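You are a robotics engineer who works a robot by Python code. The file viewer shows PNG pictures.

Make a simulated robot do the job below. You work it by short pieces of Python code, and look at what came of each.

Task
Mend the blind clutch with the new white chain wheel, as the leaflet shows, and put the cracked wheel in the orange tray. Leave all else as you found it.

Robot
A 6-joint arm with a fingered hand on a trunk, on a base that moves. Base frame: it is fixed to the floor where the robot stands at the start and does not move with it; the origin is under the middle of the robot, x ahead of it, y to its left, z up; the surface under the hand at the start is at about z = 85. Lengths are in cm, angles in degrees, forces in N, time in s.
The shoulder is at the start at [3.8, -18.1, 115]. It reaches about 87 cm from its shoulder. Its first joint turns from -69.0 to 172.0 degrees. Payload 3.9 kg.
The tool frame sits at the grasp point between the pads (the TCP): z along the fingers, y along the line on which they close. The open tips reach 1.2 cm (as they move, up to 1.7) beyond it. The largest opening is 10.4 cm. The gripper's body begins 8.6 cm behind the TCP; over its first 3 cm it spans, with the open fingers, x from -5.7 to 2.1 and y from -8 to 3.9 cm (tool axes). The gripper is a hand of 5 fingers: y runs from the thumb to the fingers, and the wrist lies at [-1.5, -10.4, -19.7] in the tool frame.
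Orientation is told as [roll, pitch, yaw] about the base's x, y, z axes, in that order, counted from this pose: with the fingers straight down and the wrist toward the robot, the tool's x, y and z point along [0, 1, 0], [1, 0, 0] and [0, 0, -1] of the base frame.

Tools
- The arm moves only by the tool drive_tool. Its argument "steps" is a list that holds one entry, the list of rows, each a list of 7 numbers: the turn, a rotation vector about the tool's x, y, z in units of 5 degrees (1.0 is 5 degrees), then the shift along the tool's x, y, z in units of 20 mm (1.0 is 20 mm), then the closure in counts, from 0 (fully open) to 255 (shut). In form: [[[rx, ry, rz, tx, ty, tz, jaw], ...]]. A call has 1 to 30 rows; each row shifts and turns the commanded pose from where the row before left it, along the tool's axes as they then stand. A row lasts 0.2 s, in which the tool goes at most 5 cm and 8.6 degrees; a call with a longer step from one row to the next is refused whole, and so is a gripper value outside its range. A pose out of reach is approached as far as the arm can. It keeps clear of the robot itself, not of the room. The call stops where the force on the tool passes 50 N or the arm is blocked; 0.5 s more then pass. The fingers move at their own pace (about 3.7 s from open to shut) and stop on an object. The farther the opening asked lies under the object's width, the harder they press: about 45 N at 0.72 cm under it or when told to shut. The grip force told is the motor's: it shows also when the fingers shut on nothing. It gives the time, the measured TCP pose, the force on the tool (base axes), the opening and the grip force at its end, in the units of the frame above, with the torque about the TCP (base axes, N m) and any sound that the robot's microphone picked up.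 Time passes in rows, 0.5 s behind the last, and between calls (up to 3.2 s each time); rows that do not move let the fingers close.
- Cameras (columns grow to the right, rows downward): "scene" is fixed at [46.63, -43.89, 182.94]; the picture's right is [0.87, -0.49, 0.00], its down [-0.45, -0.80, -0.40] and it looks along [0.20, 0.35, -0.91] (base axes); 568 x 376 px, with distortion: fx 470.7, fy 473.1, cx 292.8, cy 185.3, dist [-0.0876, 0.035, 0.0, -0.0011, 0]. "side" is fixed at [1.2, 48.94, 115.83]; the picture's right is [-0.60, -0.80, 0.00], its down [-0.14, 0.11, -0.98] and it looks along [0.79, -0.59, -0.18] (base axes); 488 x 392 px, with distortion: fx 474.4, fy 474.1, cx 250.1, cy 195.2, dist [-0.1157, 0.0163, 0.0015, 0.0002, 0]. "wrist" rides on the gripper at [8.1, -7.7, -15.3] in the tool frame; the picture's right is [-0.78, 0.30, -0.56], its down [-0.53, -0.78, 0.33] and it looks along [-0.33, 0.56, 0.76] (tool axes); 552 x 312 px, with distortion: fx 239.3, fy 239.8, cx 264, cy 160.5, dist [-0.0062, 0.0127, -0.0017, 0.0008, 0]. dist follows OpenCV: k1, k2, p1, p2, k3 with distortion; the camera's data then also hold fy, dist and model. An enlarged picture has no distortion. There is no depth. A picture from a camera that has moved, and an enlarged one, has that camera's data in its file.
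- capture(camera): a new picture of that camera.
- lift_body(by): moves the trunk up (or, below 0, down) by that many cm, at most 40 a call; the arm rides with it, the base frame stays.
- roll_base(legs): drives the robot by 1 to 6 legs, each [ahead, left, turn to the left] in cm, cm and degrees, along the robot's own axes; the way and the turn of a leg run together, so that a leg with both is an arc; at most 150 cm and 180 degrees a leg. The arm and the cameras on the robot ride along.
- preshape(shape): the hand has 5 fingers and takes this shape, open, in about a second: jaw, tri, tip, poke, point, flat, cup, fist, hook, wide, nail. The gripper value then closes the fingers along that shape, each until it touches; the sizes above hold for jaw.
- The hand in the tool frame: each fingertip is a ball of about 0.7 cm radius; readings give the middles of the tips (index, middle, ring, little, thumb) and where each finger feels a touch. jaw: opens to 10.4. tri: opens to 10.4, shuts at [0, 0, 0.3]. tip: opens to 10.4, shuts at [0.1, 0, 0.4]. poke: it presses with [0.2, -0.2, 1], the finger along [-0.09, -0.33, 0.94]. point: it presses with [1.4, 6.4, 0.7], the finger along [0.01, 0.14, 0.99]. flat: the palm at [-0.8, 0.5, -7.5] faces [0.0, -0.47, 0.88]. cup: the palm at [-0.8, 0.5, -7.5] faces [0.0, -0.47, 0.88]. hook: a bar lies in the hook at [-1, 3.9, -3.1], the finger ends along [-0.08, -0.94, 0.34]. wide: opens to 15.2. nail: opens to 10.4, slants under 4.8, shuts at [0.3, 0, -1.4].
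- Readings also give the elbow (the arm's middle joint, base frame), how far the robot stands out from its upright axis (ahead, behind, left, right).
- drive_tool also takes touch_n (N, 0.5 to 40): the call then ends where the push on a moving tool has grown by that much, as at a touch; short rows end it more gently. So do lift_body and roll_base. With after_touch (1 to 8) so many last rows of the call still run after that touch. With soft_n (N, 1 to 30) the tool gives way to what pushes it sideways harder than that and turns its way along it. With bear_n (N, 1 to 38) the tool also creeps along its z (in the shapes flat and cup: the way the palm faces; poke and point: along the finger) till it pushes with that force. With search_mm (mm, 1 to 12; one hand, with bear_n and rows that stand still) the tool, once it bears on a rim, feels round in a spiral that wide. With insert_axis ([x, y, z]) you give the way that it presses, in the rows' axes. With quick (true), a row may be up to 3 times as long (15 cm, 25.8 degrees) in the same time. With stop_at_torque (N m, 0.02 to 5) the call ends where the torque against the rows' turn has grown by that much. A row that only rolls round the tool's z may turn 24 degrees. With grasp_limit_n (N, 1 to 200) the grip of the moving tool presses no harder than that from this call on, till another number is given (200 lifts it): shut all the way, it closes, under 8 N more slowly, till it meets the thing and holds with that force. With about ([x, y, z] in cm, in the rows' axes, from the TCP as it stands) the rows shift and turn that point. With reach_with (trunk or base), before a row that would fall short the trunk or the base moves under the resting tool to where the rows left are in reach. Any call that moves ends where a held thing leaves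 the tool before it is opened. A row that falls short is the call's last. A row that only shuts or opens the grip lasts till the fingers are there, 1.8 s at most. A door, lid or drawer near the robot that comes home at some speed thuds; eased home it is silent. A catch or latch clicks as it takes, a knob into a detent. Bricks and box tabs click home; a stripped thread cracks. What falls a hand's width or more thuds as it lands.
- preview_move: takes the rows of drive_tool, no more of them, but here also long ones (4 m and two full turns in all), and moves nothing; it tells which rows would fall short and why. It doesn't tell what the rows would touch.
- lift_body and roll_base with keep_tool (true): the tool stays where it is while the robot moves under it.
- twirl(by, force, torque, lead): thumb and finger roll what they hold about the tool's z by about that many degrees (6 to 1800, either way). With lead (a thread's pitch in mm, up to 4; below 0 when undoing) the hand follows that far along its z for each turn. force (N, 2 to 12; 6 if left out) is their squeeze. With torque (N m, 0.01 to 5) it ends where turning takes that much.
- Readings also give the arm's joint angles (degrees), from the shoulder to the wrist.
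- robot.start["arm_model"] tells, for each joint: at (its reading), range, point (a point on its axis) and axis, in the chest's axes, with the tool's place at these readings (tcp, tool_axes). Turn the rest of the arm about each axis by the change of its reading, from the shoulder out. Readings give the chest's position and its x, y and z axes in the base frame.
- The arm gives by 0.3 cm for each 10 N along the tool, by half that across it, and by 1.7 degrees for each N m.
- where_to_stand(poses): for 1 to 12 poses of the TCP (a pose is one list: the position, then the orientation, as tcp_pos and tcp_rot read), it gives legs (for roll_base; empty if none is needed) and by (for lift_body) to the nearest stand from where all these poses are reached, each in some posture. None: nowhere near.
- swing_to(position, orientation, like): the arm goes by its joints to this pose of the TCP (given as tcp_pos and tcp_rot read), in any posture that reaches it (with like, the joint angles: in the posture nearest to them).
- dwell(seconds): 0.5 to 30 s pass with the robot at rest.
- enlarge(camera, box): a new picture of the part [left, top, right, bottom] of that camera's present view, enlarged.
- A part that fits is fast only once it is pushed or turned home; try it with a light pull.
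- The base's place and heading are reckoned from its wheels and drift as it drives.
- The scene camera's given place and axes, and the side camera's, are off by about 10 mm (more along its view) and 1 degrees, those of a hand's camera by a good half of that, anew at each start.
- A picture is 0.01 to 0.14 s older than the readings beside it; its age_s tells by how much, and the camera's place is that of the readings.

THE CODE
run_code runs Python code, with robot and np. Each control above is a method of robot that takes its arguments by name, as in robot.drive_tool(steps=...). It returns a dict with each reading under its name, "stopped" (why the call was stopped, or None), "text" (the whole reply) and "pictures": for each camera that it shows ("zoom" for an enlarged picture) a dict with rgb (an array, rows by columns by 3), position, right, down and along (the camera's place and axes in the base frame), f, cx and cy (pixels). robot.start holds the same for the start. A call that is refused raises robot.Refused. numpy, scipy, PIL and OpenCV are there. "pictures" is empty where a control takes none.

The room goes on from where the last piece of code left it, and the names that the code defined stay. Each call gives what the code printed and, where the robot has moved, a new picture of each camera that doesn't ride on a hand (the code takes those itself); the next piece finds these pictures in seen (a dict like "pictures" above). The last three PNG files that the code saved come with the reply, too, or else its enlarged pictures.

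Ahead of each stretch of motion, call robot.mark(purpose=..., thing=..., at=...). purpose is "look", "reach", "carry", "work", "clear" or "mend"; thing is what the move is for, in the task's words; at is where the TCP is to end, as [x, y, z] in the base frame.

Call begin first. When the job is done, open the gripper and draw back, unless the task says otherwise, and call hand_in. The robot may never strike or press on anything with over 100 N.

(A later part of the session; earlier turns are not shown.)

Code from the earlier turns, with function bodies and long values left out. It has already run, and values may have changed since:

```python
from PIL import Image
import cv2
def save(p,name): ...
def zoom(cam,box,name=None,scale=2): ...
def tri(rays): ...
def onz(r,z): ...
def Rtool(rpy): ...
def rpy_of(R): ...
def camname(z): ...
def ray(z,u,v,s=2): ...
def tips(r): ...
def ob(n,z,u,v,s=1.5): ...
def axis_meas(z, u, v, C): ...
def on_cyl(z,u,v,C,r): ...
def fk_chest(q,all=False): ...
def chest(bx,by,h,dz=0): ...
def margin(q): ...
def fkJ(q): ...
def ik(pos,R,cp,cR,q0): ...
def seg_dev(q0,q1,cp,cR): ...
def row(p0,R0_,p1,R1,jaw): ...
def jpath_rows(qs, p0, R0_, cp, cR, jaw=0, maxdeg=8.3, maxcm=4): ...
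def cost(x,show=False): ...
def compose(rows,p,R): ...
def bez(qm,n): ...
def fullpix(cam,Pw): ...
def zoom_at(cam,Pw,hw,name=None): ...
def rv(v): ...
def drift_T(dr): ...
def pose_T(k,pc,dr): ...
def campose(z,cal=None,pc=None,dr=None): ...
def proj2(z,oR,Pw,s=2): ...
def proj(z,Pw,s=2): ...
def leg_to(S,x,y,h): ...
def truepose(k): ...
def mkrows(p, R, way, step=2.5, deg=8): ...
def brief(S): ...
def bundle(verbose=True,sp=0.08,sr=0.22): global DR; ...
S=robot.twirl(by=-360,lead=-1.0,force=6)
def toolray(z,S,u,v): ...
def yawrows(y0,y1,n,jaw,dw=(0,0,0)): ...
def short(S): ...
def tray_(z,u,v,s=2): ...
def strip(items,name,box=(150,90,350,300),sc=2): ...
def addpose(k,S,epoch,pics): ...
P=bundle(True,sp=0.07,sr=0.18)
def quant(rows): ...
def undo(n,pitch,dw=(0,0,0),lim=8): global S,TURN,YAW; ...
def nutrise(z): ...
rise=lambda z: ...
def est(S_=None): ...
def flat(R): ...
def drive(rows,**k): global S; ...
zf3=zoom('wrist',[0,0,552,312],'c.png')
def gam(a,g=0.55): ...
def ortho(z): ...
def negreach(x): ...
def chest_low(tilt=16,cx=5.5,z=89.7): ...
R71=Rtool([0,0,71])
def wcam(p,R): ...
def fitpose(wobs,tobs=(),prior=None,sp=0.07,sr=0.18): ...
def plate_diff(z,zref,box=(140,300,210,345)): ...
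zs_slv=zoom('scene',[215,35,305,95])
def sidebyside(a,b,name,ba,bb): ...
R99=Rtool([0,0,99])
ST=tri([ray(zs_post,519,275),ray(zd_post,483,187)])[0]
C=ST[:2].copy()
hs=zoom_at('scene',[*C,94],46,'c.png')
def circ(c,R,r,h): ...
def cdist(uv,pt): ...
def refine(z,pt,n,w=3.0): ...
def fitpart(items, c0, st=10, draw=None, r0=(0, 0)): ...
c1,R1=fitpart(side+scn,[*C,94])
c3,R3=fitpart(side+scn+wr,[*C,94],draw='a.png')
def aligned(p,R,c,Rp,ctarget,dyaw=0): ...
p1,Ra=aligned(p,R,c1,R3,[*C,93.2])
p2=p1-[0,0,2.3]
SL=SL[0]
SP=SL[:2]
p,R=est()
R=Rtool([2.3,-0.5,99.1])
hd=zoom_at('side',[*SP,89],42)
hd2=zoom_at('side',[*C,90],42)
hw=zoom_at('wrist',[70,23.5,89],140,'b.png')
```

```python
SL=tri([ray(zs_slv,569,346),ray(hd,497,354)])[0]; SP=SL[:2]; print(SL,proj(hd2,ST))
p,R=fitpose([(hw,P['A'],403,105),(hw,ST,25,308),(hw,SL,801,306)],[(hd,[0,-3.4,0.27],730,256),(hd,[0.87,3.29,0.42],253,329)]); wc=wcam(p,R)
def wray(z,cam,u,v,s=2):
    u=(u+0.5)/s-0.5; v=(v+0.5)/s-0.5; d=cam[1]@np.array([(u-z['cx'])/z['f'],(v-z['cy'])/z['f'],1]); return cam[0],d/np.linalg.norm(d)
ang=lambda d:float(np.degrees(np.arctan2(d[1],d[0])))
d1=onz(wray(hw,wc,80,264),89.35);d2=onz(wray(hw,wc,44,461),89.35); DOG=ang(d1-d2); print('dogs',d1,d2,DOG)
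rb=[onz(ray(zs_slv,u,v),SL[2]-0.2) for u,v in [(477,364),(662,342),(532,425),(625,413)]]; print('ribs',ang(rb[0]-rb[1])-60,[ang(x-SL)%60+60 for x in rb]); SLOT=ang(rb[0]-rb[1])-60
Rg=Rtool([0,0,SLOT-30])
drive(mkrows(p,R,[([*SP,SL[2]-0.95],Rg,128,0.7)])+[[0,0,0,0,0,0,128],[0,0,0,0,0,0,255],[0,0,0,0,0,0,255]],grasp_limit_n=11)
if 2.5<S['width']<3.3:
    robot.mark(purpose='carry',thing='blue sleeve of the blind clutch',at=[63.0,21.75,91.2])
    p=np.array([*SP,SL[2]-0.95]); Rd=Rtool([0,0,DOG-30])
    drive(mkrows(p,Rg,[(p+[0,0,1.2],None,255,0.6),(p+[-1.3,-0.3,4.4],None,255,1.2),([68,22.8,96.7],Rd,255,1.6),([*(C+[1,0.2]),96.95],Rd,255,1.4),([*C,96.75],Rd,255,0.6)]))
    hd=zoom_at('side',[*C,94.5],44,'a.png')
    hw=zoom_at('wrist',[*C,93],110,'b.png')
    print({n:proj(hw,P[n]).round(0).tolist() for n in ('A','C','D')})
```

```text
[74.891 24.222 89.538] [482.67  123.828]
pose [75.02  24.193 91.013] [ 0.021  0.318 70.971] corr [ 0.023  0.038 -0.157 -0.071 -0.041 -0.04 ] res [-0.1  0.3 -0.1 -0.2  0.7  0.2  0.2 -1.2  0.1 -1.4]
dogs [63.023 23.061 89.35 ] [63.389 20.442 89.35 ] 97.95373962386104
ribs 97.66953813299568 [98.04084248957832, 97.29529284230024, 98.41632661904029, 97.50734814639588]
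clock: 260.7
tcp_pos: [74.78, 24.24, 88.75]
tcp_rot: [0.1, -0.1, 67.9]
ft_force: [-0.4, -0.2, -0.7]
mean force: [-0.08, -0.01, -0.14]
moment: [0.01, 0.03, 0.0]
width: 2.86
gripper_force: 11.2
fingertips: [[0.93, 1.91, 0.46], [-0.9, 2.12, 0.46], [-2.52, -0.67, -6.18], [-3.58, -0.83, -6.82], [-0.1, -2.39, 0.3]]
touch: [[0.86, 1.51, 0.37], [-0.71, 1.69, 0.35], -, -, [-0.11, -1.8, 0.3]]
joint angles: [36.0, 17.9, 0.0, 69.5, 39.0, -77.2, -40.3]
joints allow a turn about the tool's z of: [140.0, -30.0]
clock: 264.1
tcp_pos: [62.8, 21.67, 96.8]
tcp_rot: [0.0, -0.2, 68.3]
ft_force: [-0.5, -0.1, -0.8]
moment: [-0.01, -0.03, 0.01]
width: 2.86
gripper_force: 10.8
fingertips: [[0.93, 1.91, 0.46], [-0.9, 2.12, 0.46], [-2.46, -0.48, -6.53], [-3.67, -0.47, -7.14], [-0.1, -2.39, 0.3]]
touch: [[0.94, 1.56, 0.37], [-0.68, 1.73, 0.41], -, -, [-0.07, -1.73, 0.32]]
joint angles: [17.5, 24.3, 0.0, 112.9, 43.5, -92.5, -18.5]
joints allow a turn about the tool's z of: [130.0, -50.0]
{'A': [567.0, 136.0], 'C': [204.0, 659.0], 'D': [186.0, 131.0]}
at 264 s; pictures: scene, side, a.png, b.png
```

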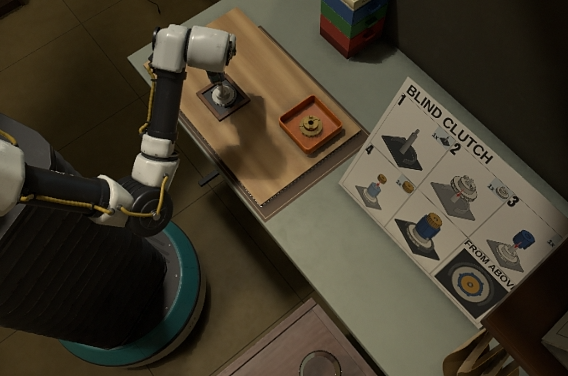

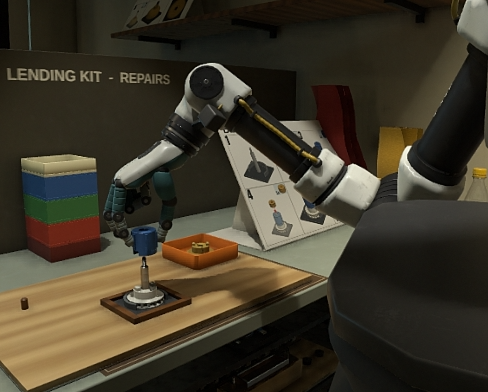

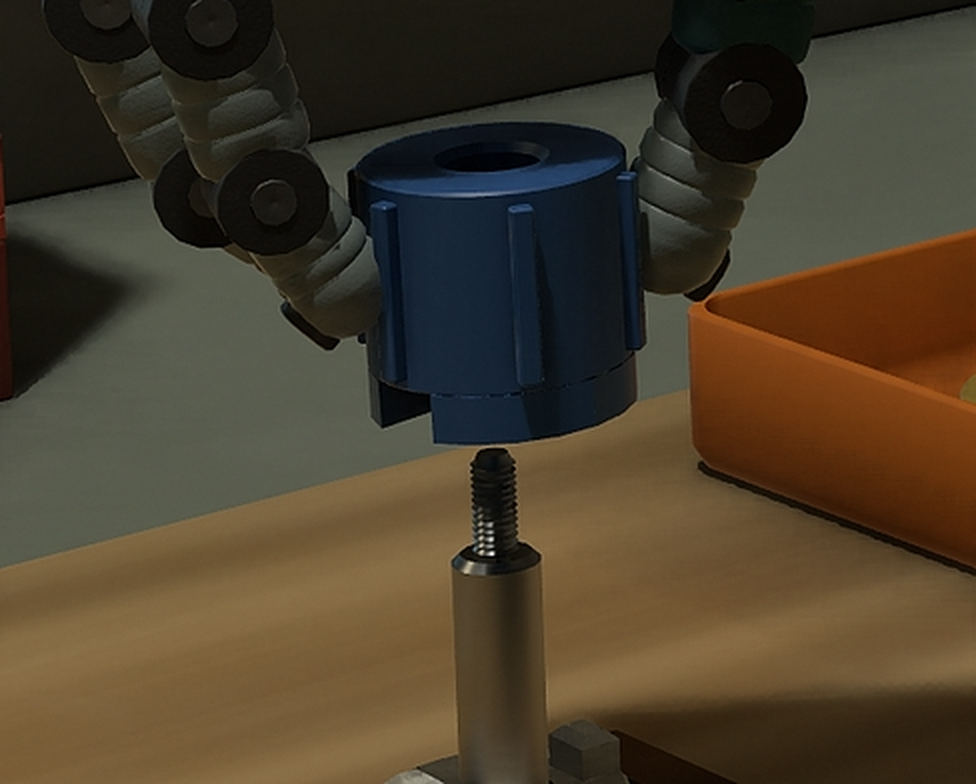

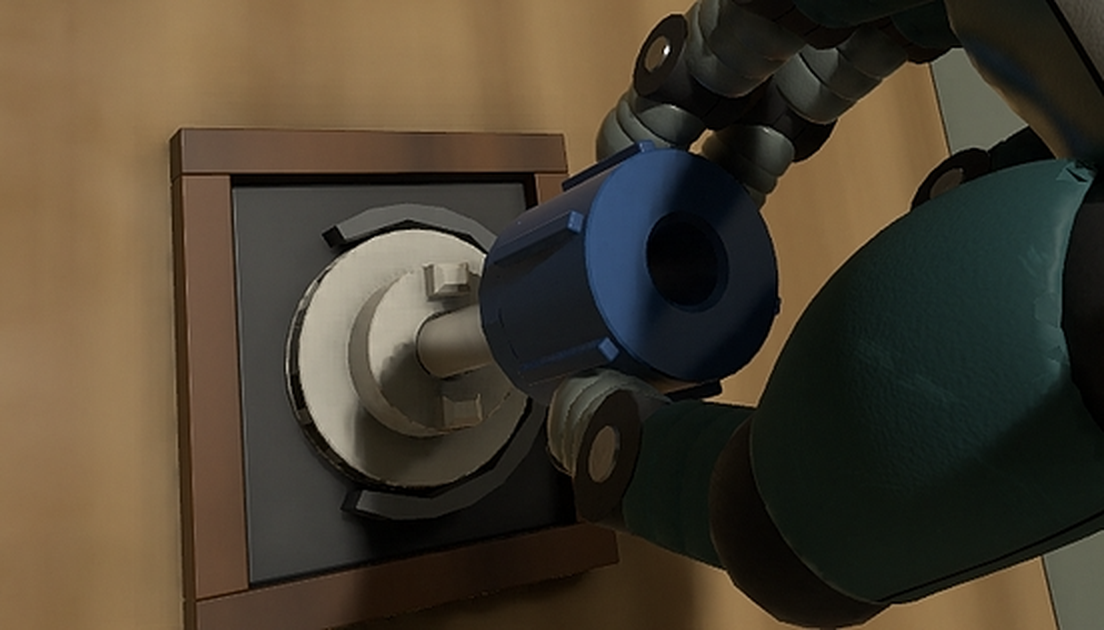

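```python
p,R=fitpose([(hw,P['A'],563,134),(hw,P['D'],182,128),(hw,P['B'],619,562),(hw,d1,453,276),(hw,d2,469,411)],[(hd,[-0.08,-2.36,0.29],675,238)]); wc=wcam(p,R)
side=[(hd,None,1.74,0,[(450,443),(490,444),(540,439),(590,426),(625,410)]),(hd,None,1.72,3.4,[(385,143),(430,128),(490,122),(550,123),(605,133)]),(hd,None,1.75,0.65,[(450,395),(490,395),(560,387),(600,376)]),(hd,None,0.75,3.4,[(490,170),(490,141),(434,158),(548,153)])]
wr=[(hw,wc,1.75,3.37,[(585,260),(597,195),(603,322),(640,365),(690,150),(745,186),(776,260),(760,345)]),(hw,wc,1.74,0,[(480,290),(486,335),(505,375)]),(hw,wc,0.75,3.4,[(646,255),(686,211),(728,262),(690,310)])]
c3,R3=fitpart(side+wr,[*C,94.2],draw='a.png')
def on_part(rayy,c,Rp,h):
    o,d=rayy; return onz((Rp.T@(o-c),Rp.T@d),h)
rb=[on_part(wray(hw,wc,u,v),c3,R3,3.2) for u,v in [(646,147),(576,222),(609,349)]]; print([(round(ang(x)%360,1),round(np.linalg.norm(x[:2]),2)) for x in rb])
print([on_cyl(hd,u,v,(c3+R3@[0,0,3.2])[:2],1.95) for u,v in [(384,207),(521,210)]],[on_cyl(hd,u,v,c3[:2],1.75) for u,v in [(384,427),(434,442)]])
```

```text
pose [62.959 21.727 96.768] [-0.062 -0.184 68.069] corr [ 0.039  0.002 -0.025 -0.003 -0.1   -0.054] res [ 0.4  0.5 -0.4  1.2 -0.2  0.2  2.4  0.  -1.7 -2.1 -0.9 -0.2]
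part [62.811 21.672 94.4  ] tilt [-0.869 -0.156] res [-0.9 -3.4  0.1  0.5  1.1  0.1 -0.  -0.2 -0.7  0.6  2.2  0.3 -0.3  0.8 -0.1 -0.4 -2.3  2.8 -0.1  0.  -0.7 -0.7  1.7 -0.8  0.8 -0.1 -0.3 -0.2 -0.8
  0.1 -0.   0.1 -0.9]
[(108.0, np.float64(1.81)), (167.8, np.float64(1.84)), (227.0, np.float64(1.85))]
[(109.2, 97.544), (165.0, 97.571)] [(91.5, 94.386), (123.5, 94.37)]
at 264 s; pictures: a.png
```

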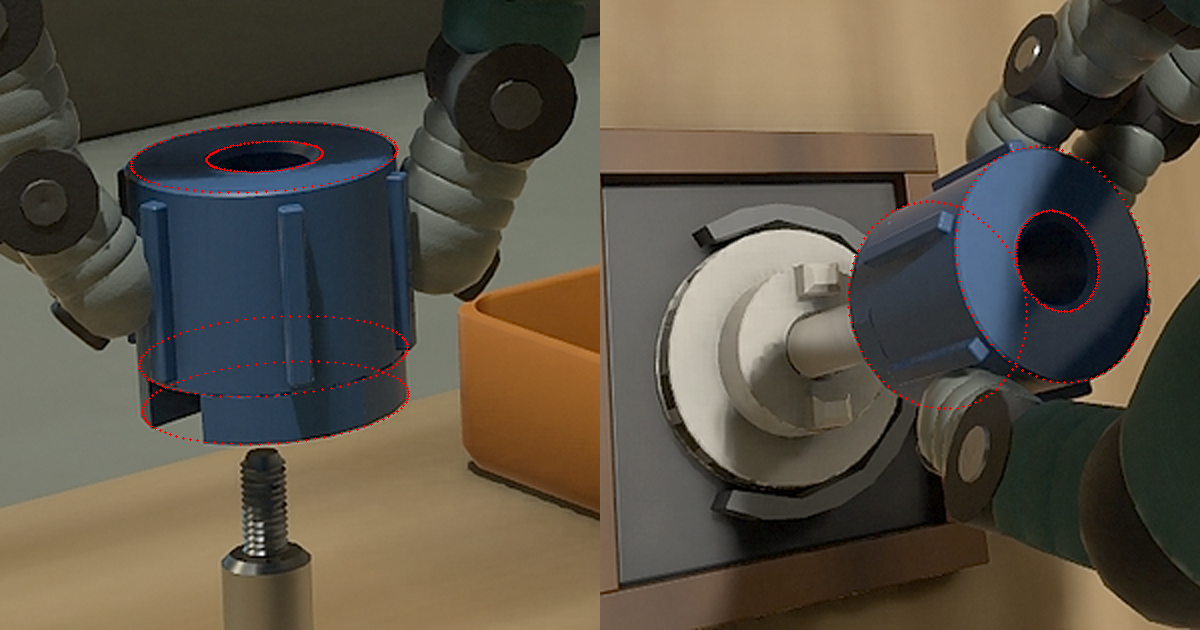

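```python
p1,Ra=aligned(p,R,c3,R3,[*C,93.85],dyaw=DOG-107.5)
drive(mkrows(p,R,[(p1,Ra,255,0.25),(p1-[0,0,1.3],None,255,0.33)],deg=3.5),touch_n=3)
hd=zoom_at('side',[*C,93.3],44,'a.png')
hw=zoom_at('wrist',[*C,92],110,'b.png')
print({n:proj(hw,P[n]).round(0).tolist() for n in ('A','B','C','D')})
```

```text
clock: 266.0
tcp_pos: [63.36, 21.68, 94.87]
tcp_rot: [0.6, -0.8, 58.7]
ft_force: [0.1, -0.3, -0.9]
moment: [-0.01, -0.02, 0.01]
width: 2.63
gripper_force: 11.3
fingertips: [[0.93, 1.91, 0.46], [-0.9, 2.12, 0.46], [-2.46, -0.48, -6.53], [-3.67, -0.47, -7.14], [-0.1, -2.39, 0.3]]
touch: [[0.84, 1.48, 0.41], [-0.7, 1.63, 0.41], -, -, [0.0, -1.86, 0.34]]
joint angles: [14.6, 21.4, 0.0, 112.8, 35.3, -88.2, -12.3]
joints allow a turn about the tool's z of: [120.0, -60.0]
{'A': [549.0, 94.0], 'B': [675.0, 529.0], 'C': [261.0, 720.0], 'D': [140.0, 158.0]}
at 266 s; pictures: scene, side, a.png, b.png
```

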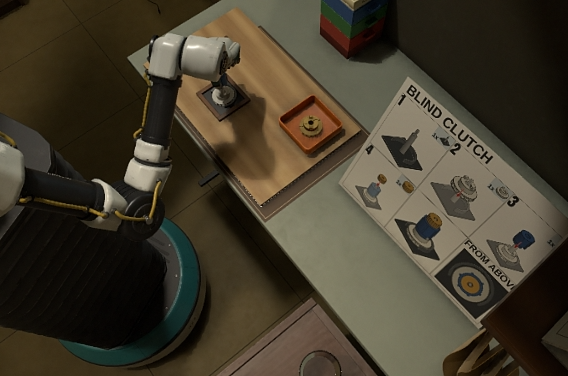

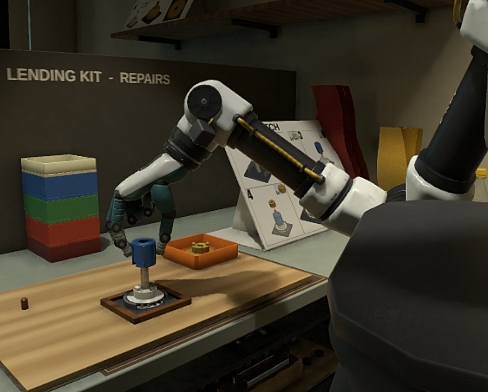

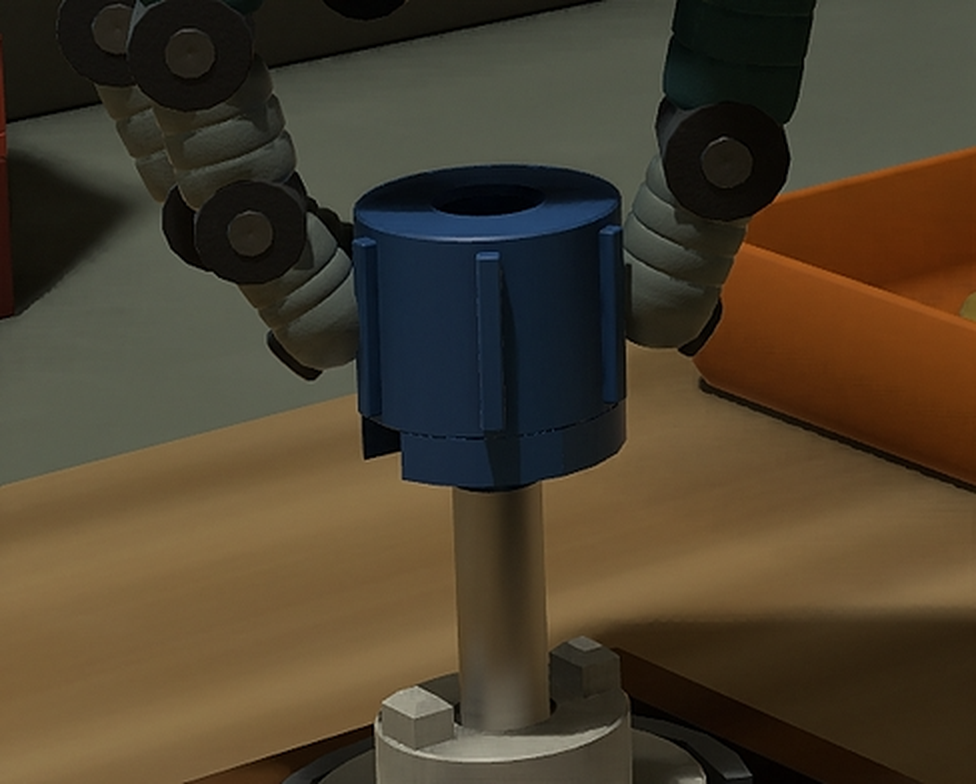

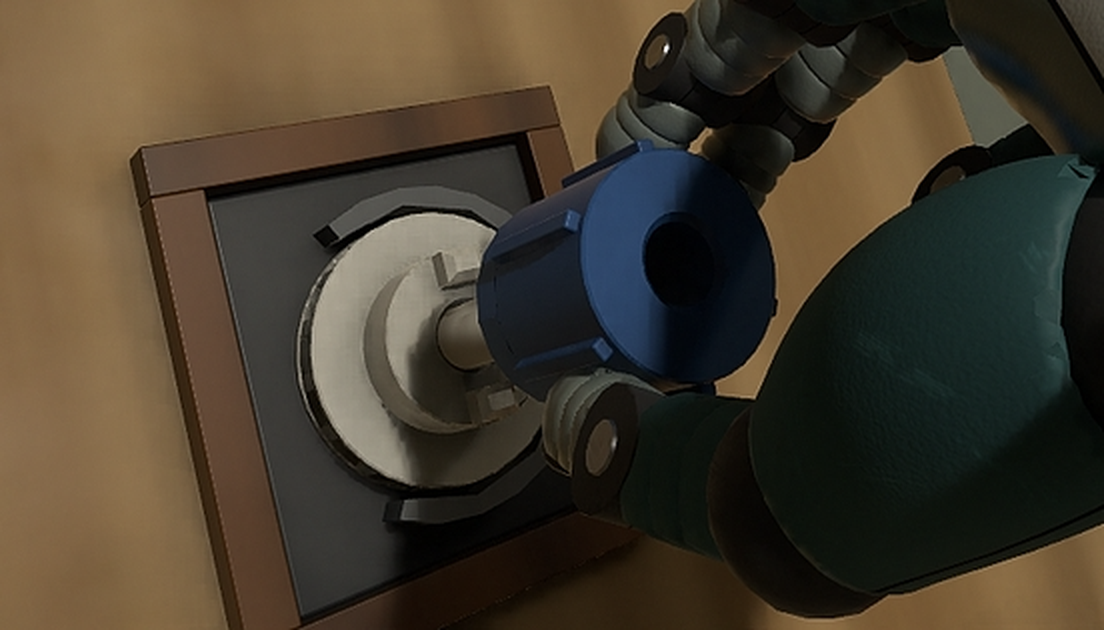

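```python
p,R=fitpose([(hw,P['A'],550,85),(hw,P['D'],141,147),(hw,d1,467,263),(hw,d2,502,400)],[(hd,[-0.03,-2.36,0.29],666,291)]); wc=wcam(p,R)
side=[(hd,None,1.74,0,[(420,482),(450,485),(550,481),(590,468),(615,454)]),(hd,None,1.72,3.4,[(385,183),(430,170),(490,164),(550,166),(600,180)]),(hd,None,1.75,0.65,[(430,436),(460,438),(550,432),(590,421)]),(hd,None,0.75,3.4,[(488,215),(488,184),(431,202),(545,197)])]
wr=[(hw,wc,1.75,3.37,[(581,260),(594,195),(599,322),(636,365),(690,151),(742,186),(774,260),(757,345)]),(hw,wc,1.74,0,[(477,290),(483,335),(502,375)]),(hw,wc,0.75,3.4,[(643,255),(683,212),(725,262),(687,310)])]
c3,R3=fitpart(side+wr,[*C,92.5])
rb=[on_part(wray(hw,wc,u,v),c3,R3,3.2) for u,v in [(645,146),(572,221),(603,349)]]; sl_=np.mean([ang(x)%60+60 for x in rb]); print(sl_,C)
assert np.linalg.norm(c3[:2]-C)<0.3
p1,Ra=aligned(p,R,c3,R3,[*C,92.35],dyaw=DOG-sl_)
drive(mkrows(p,R,[(p1,Ra,255,0.15),(p1-[0,0,1.2],None,255,0.2),(p1-[0,0,2.8],None,255,0.4),(p1-[0,0,4.0],None,255,0.14)]),touch_n=3)
hd=zoom('side',[95,250,200,330],'a.png')
hw=zoom_at('wrist',[*C,91],90,'b.png')
```

```text
pose [63.417 21.74  94.894] [ 0.541 -0.823 58.487] corr [-0.046 -0.066 -0.014 -0.07  -0.02  -0.007] res [ 0.1  0.9  0.2  0.8  0.3 -1.4 -0.6 -0.5 -1.7  0.4]
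part [63.176 21.747 92.582] tilt [ 0.886 -0.374] res [-0.7 -0.6  0.6  0.4  0.4  0.5  0.2  0.1  0.2  0.1 -0.8  3.2  1.   0.3  0.1 -0.9 -0.4 -0.1 -0.6  0.8 -0.7 -0.3  2.6 -0.4  1.2  0.6  1.   0.8 -0.3
  0.1  1.2  0.5  5.1]
97.37911215036733 [63.167 21.739]
clock: 270.6
tcp_pos: [63.25, 21.75, 91.27]
tcp_rot: [0.6, 0.1, 59.0]
ft_force: [-1.6, 0.4, 0.4]
moment: [0.01, 0.0, 0.02]
width: 2.6
gripper_force: 10.7
fingertips: [[0.93, 1.91, 0.46], [-0.9, 2.12, 0.46], [-2.46, -0.48, -6.53], [-3.67, -0.47, -7.14], [-0.1, -2.39, 0.3]]
touch: [[0.91, 1.5, 0.44], [-0.6, 1.6, 0.38], -, -, [0.02, -1.92, 0.32]]
joint angles: [12.9, 19.3, 0.0, 108.4, 33.5, -84.5, -16.1]
joints allow a turn about the tool's z of: [130.0, -70.0]
stopped in row 20: the force on the tool changed by as much as was asked; the commanded pose now lies on the row's line, as far along as the tool got
at 271 s; pictures: scene, side, a.png, b.png
```

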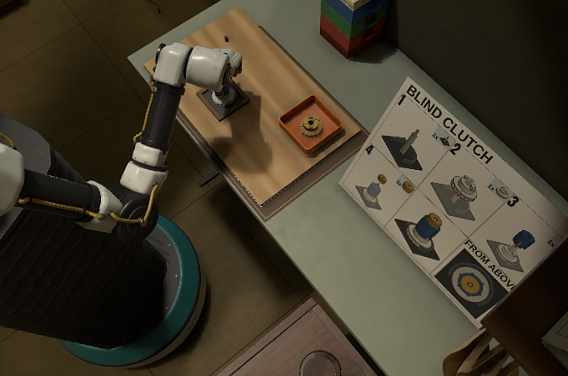

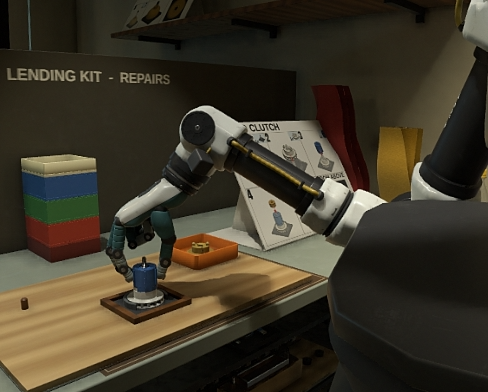

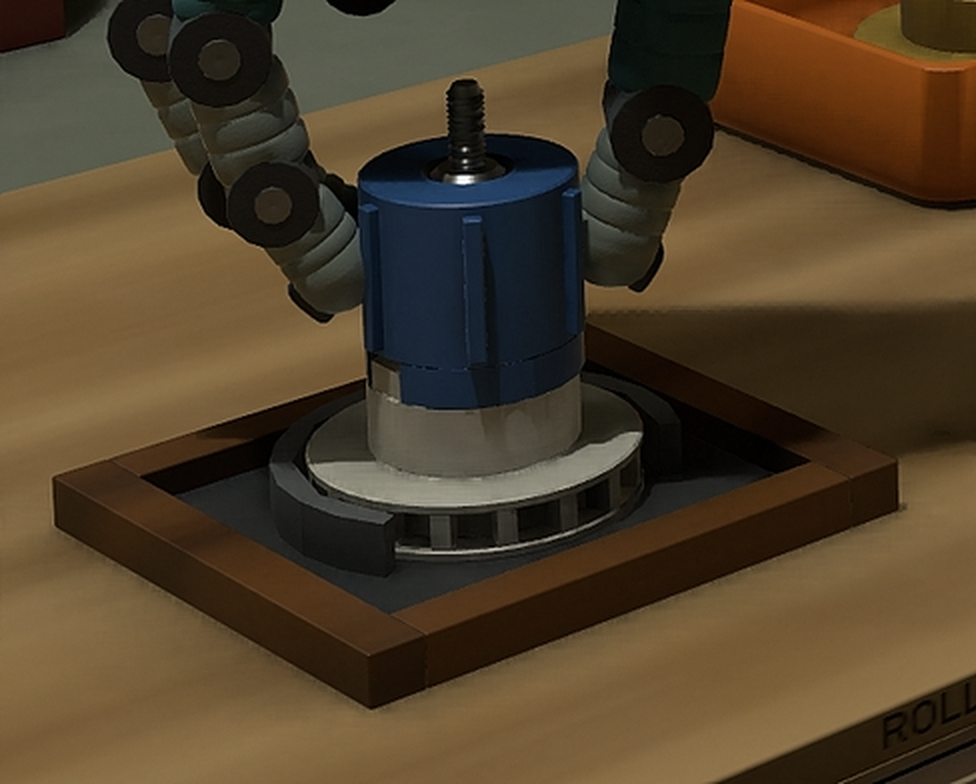

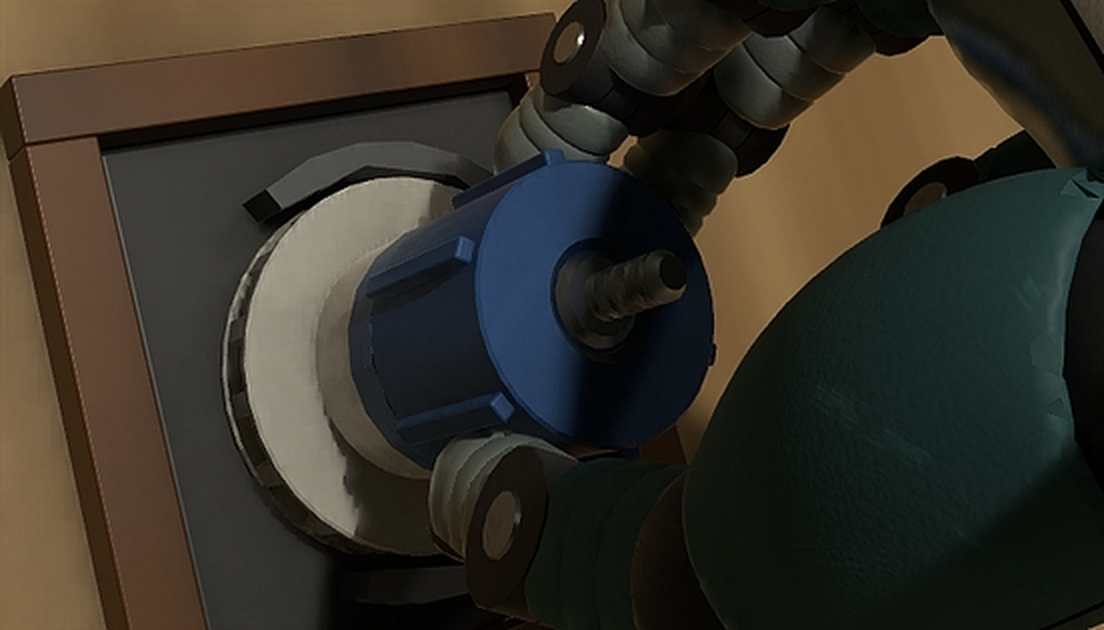

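```python
STAND=list(S['robot x, y, heading']); Q_WORK=np.array(S['joint angles'])
cp=np.array(S['chest position']); cR=np.array(S['chest axes']).T
p,R=est()
Rl=rv(np.array([-np.sin(np.radians(140)),np.cos(np.radians(140)),0])*-28)@Rtool([0,0,95]); pl=np.array([50,42,110])
q,e=ik(pl,Rl,cp,cR,Q_WORK); print(q,e,Rl[:,2])
fz=dict(f=239.3,cx=264,cy=160.5); print(proj2(fz,wcam(pl,Rl),[[1.2,48.9,115.8],[-20,60,0],[-80,80,0],[-150,100,0],[-50,150,0],[20,60,0]],1))
robot.mark(purpose='clear',thing='blue sleeve of the blind clutch',at=[63.2,21.75,96])
drive([[0,0,0,0,0,0,125]]+mkrows(p,R,[(p+[0,0,4.6],None,125,1.2)]))
hd=zoom('side',[95,250,200,330],'a.png')
rows=mkrows(p+[0,0,4.6],R,[([61,25,102],Rtool([0,0,68]),125,2.5),(pl,Rl,125,3.5)])
pv=robot.preview_move(steps=[quant(rows)])['text']; print(pv)
if pv.startswith('every'):
    robot.mark(purpose='look',thing='fallen brass nut',at=pl.tolist()); drive(rows)
    zl=zoom('wrist',[0,0,552,312]); Image.fromarray(gam(zl['rgb'],0.65)).resize((1656,945),Image.LANCZOS).save('b.png')
```

```text
[  35.598   -1.785    0.     108.271   59.713 -107.493  -15.136] 0.0008287145652156568 [-0.36   0.302 -0.883]
[[-250.617 -141.727]
 [  27.259  269.786]
 [ -50.922  180.497]
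 [-129.825  103.573]
 [ 115.854  134.437]
 [ 118.762  307.169]]
clock: 273.0
tcp_pos: [63.21, 21.87, 95.71]
tcp_rot: [0.5, 0.0, 59.0]
ft_force: [0.0, -0.1, -0.4]
moment: [-0.02, 0.0, -0.01]
width: 5.33
gripper_force: 0.1
fingertips: [[0.9, 3.37, 0.43], [-0.91, 3.36, 0.33], [-2.53, -0.82, -5.62], [-3.68, -0.83, -6.2], [-0.01, -3.48, 0.41]]
joint angles: [16.2, 21.2, 0.0, 112.9, 35.4, -90.8, -12.2]
joints allow a turn about the tool's z of: [120.0, -60.0]
every row is in reach
fingertips at the last pose, as now bent (base frame): [[48.7, 45.1, 110.9], [50.4, 45.4, 110.3], [54.1, 39.9, 113.7], [55.4, 39.8, 113.9], [49.7, 38.7, 108.3]]
clock: 275.5
tcp_pos: [49.67, 41.87, 109.86]
tcp_rot: [20.6, -19.3, 91.8]
ft_force: [0.7, 0.9, 0.4]
moment: [0.01, 0.02, -0.01]
width: 5.33
gripper_force: 0.0
fingertips: [[0.9, 3.37, 0.43], [-0.91, 3.36, 0.33], [-2.53, -0.82, -5.62], [-3.68, -0.83, -6.2], [0.01, -3.4, 0.4]]
joint angles: [35.0, -1.8, 0.0, 109.7, 60.1, -108.0, -14.7]
joints allow a turn about the tool's z of: [30.0, -30.0]
at 276 s; pictures: scene, side, a.png, b.png
```

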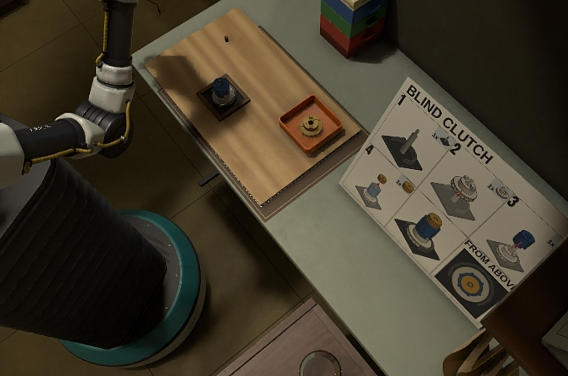

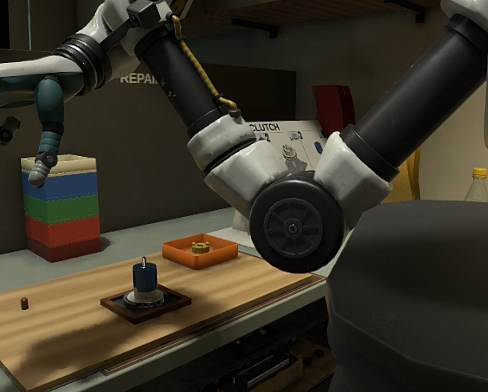

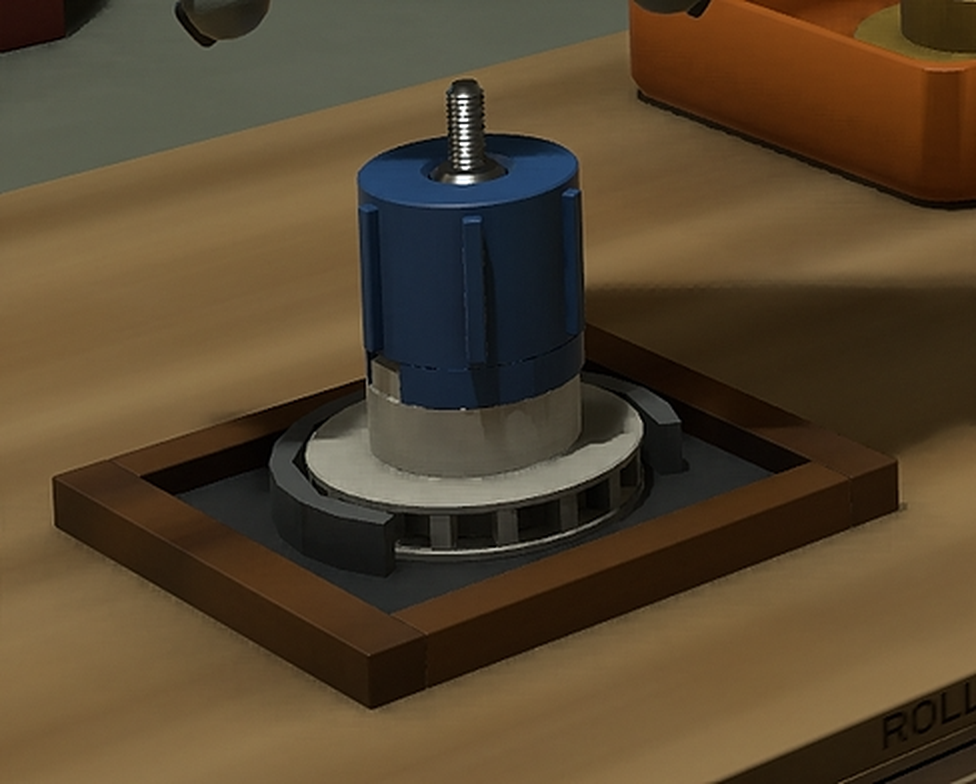

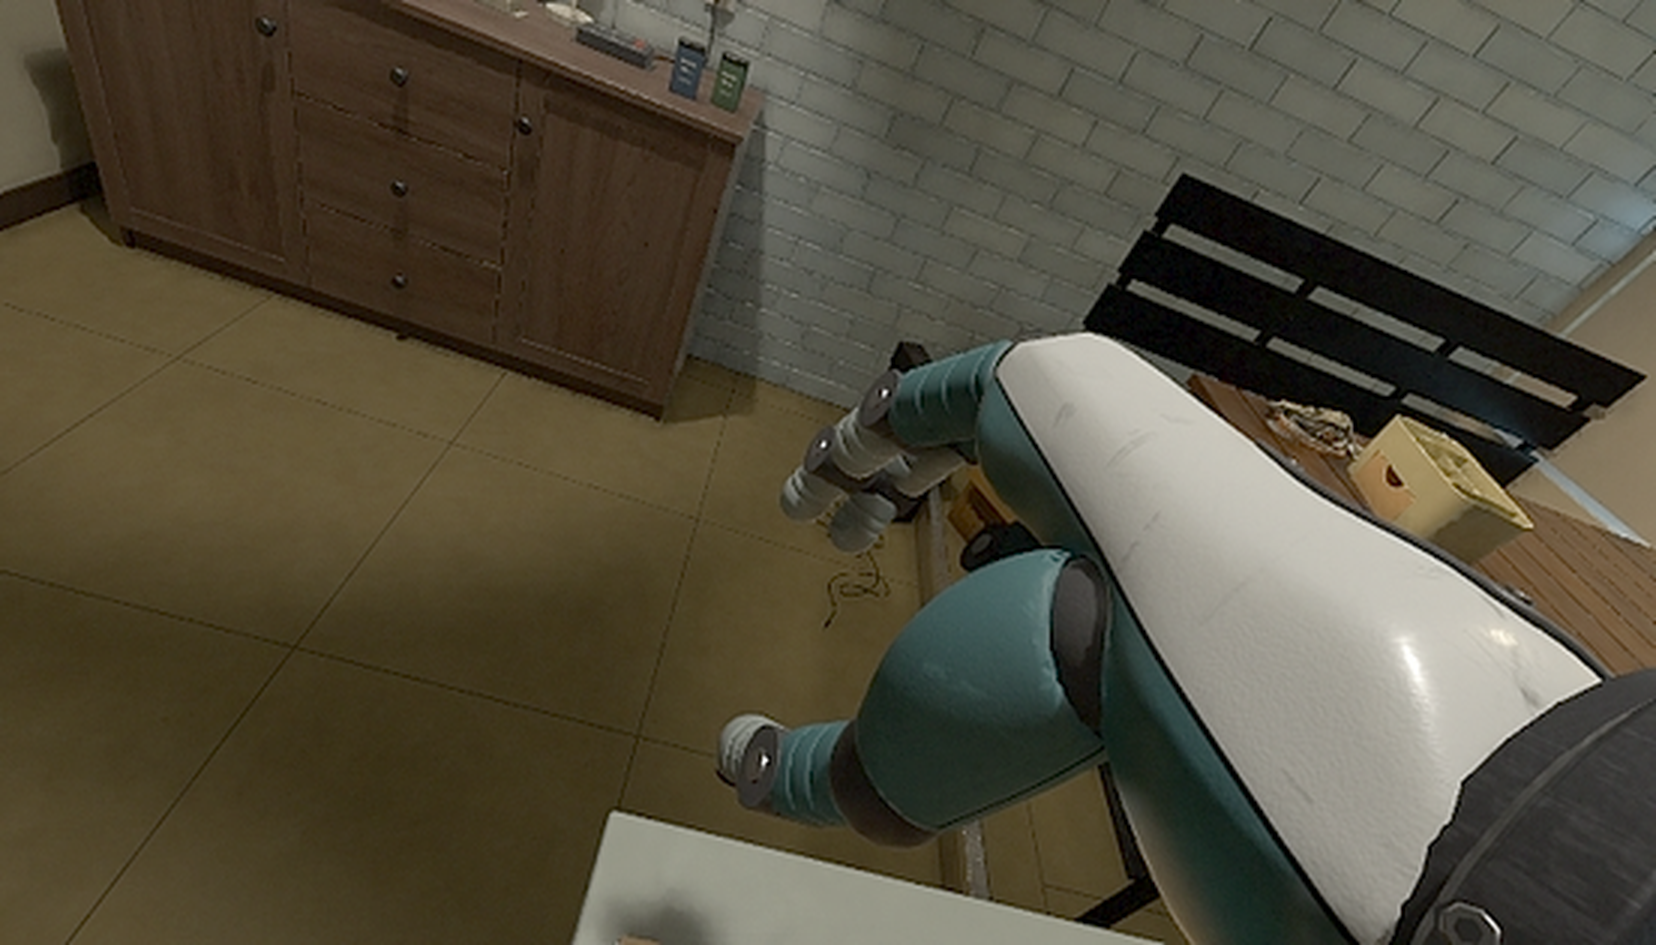

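```python
zn=zoom('wrist',[88,86,180,138]); Image.fromarray(gam(zn['rgb'],0.6)).resize((1104,630),Image.LANCZOS).save('a.png')
for n,u,v in [('thing',401,336),('sb L',122,245),('sb R',662,420),('wall',0,230),('wall2',95,195),('wallb',700,360),('cable',828,625)]: print(n,onz(ray(zl,u,v,3),0))
```

```text
thing [-58.897 180.051  -0.   ]
sb L [-126.026  168.812    0.   ]
sb R [ 11.252 192.308   0.   ]
wall [-143.891  156.362    0.   ]
wall2 [-147.958  182.771    0.   ]
wallb [  9.345 229.711   0.   ]
cable [ 72.005 145.78    0.   ]
at 276 s; pictures: a.png
```

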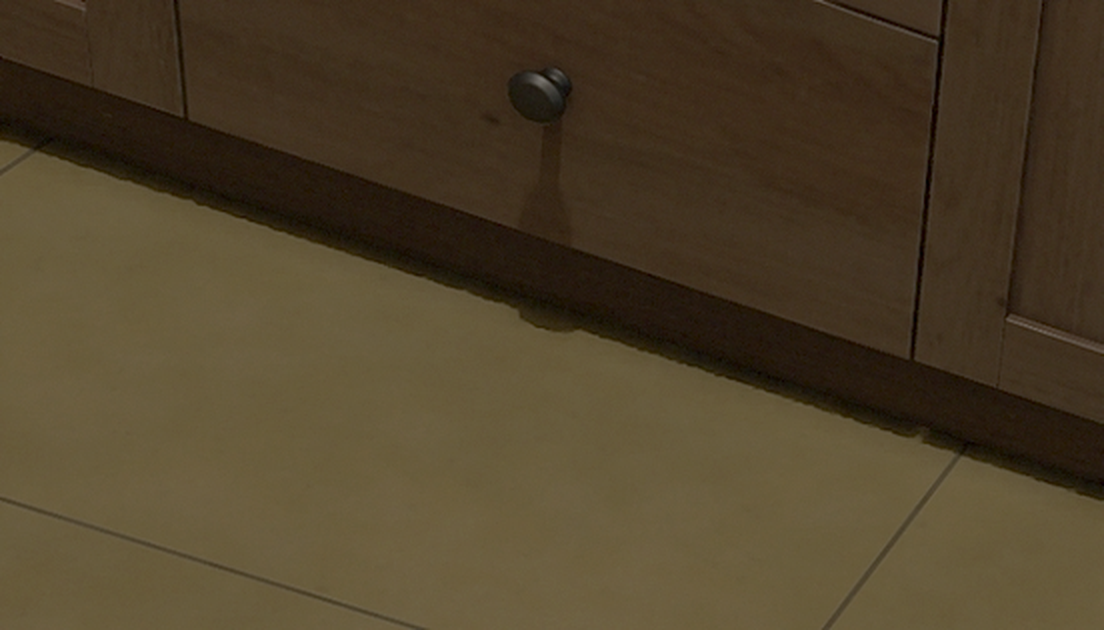

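```python
robot.mark(purpose='look',thing='fallen brass nut',at=[20,64,110])
S=robot.roll_base(legs=[[0,0,48]]); print(S['text'])
zl2=zoom('wrist',[0,0,552,312]); Image.fromarray(gam(zl2['rgb'],0.65)).resize((1656,945),Image.LANCZOS).save('b.png')
print(proj(zl2,[1.2,48.9,115.8],3),proj(zl2,[1.2,48.9,0],3))
```

```text
clock: 278.0
tcp_pos: [17.52, 65.0, 109.92]
tcp_rot: [20.6, -19.3, 140.0]
ft_force: [-1.2, -0.4, -0.6]
moment: [0.04, -0.01, 0.02]
width: 5.33
gripper_force: 0.1
shape: tri
fingertips: [[0.9, 3.37, 0.43], [-0.91, 3.36, 0.33], [-2.53, -0.82, -5.62], [-3.68, -0.83, -6.2], [0.01, -3.4, 0.4]]
joint angles: [35.0, -1.9, 0.0, 109.7, 59.9, -108.1, -14.7]
elbow: [28.15, 37.34, 104.1]
trunk travel left (down, up): [-39.8, 5.9]
robot x, y, heading: [7.91, 17.89, 81.3]
stands out: [56.0, 31.9, 29.3, 29.7]
chest position: [7.65, 14.95, 129.54]
chest axes: [[0.1455, 0.9893, -0.0117], [-0.9894, 0.1455, 0.0016], [0.0033, 0.0113, 0.9999]]
[-83.759 -29.063] [ 312.826 1093.622]
at 278 s; pictures: scene, side, b.png
```

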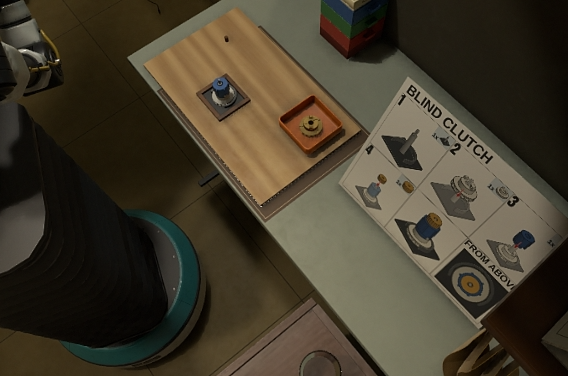

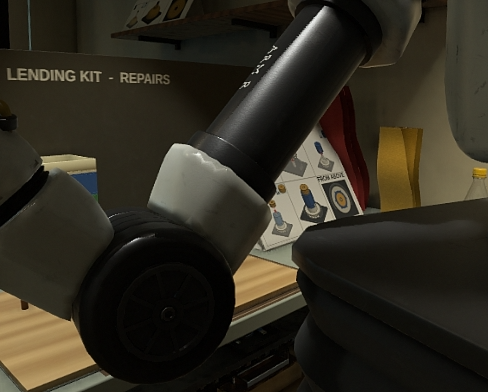

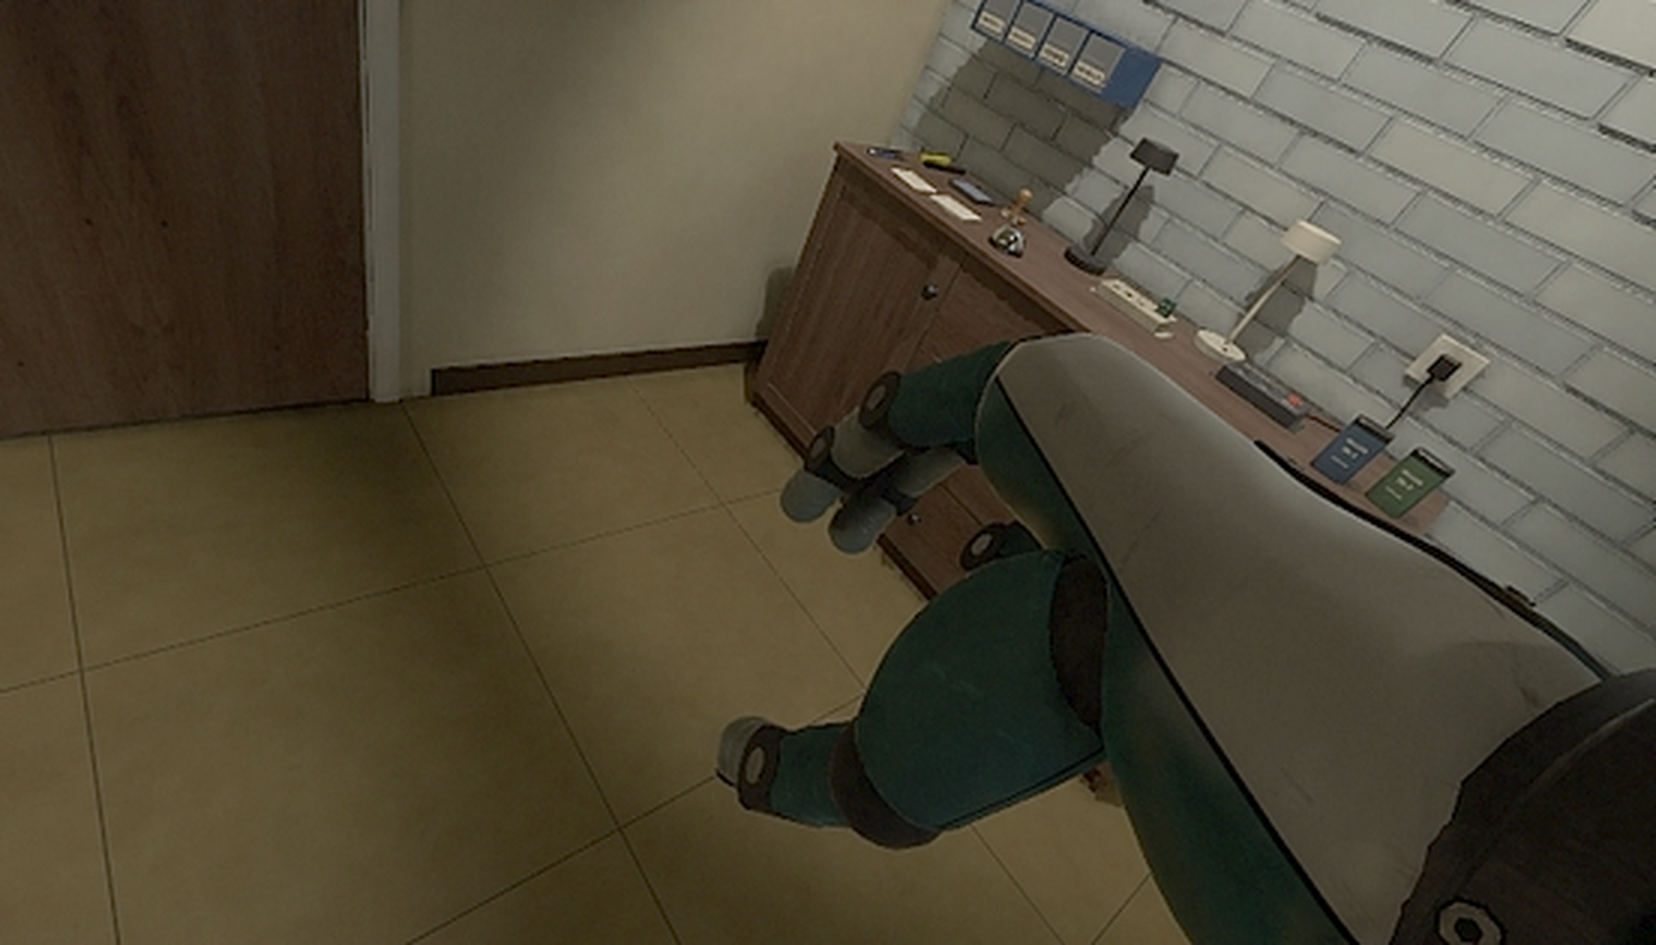

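```python
def tiles(boxes,name,cols=3,g=0.6,cam='wrist'):
    zs=[zoom(cam,b) for b in boxes]; t=[z['rgb'] for z in zs]
    Image.fromarray(gam(np.vstack([np.hstack(t[i:i+cols]) for i in range(0,len(t),cols)]),g)).save(name); return zs
zt=tiles([[x,y,x+125,y+70] for y in (112,177,242) for x in (0,120,240)],'a.png')
xs=np.arange(110,-170,-0.4); ys=np.arange(200,-90,-0.4); X,Y=np.meshgrid(xs,ys,indexing='ij'); G=np.stack([X,Y,np.zeros_like(X)],-1)
def ortho(z):
    o,Rc=campose(z); q=(G-o)@Rc; uv=proj2(z,(o,Rc),G,1).astype(np.float32); uv[q[...,2]<1]=-10
    return cv2.remap(gam(z['rgb']),uv[...,0],uv[...,1],cv2.INTER_LINEAR)
def omap(zs):
    im=np.zeros(G.shape,np.uint8)
    for z in zs: o=ortho(z); m=o.sum(2)>0; im[m]=o[m]
    for x in range(-160,111,20): cv2.putText(im,str(x),(0,int((110-x)/0.4)),0,0.4,(255,255,0))
    for y in range(-80,201,20): cv2.putText(im,str(y),(int((200-y)/0.4),10),0,0.4,(0,255,255))
    bx,by,_=S['robot x, y, heading']; cv2.circle(im,(int((200-by)/0.4),int((110-bx)/0.4)),71,(255,0,0),1); return im
zfull=zoom('scene',[0,0,568,376])
Image.fromarray(np.hstack([omap([zl,zf3,zl2]),omap([zfull])])).save('b.png')
zt2=tiles([[40,120,190,220],[130,150,280,250],[170,220,320,320],[0,276,150,376],[130,276,280,376],[40,30,190,130]],'c.png',cam='scene')
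```

```text
at 278 s; pictures: a.png, b.png, c.png
```

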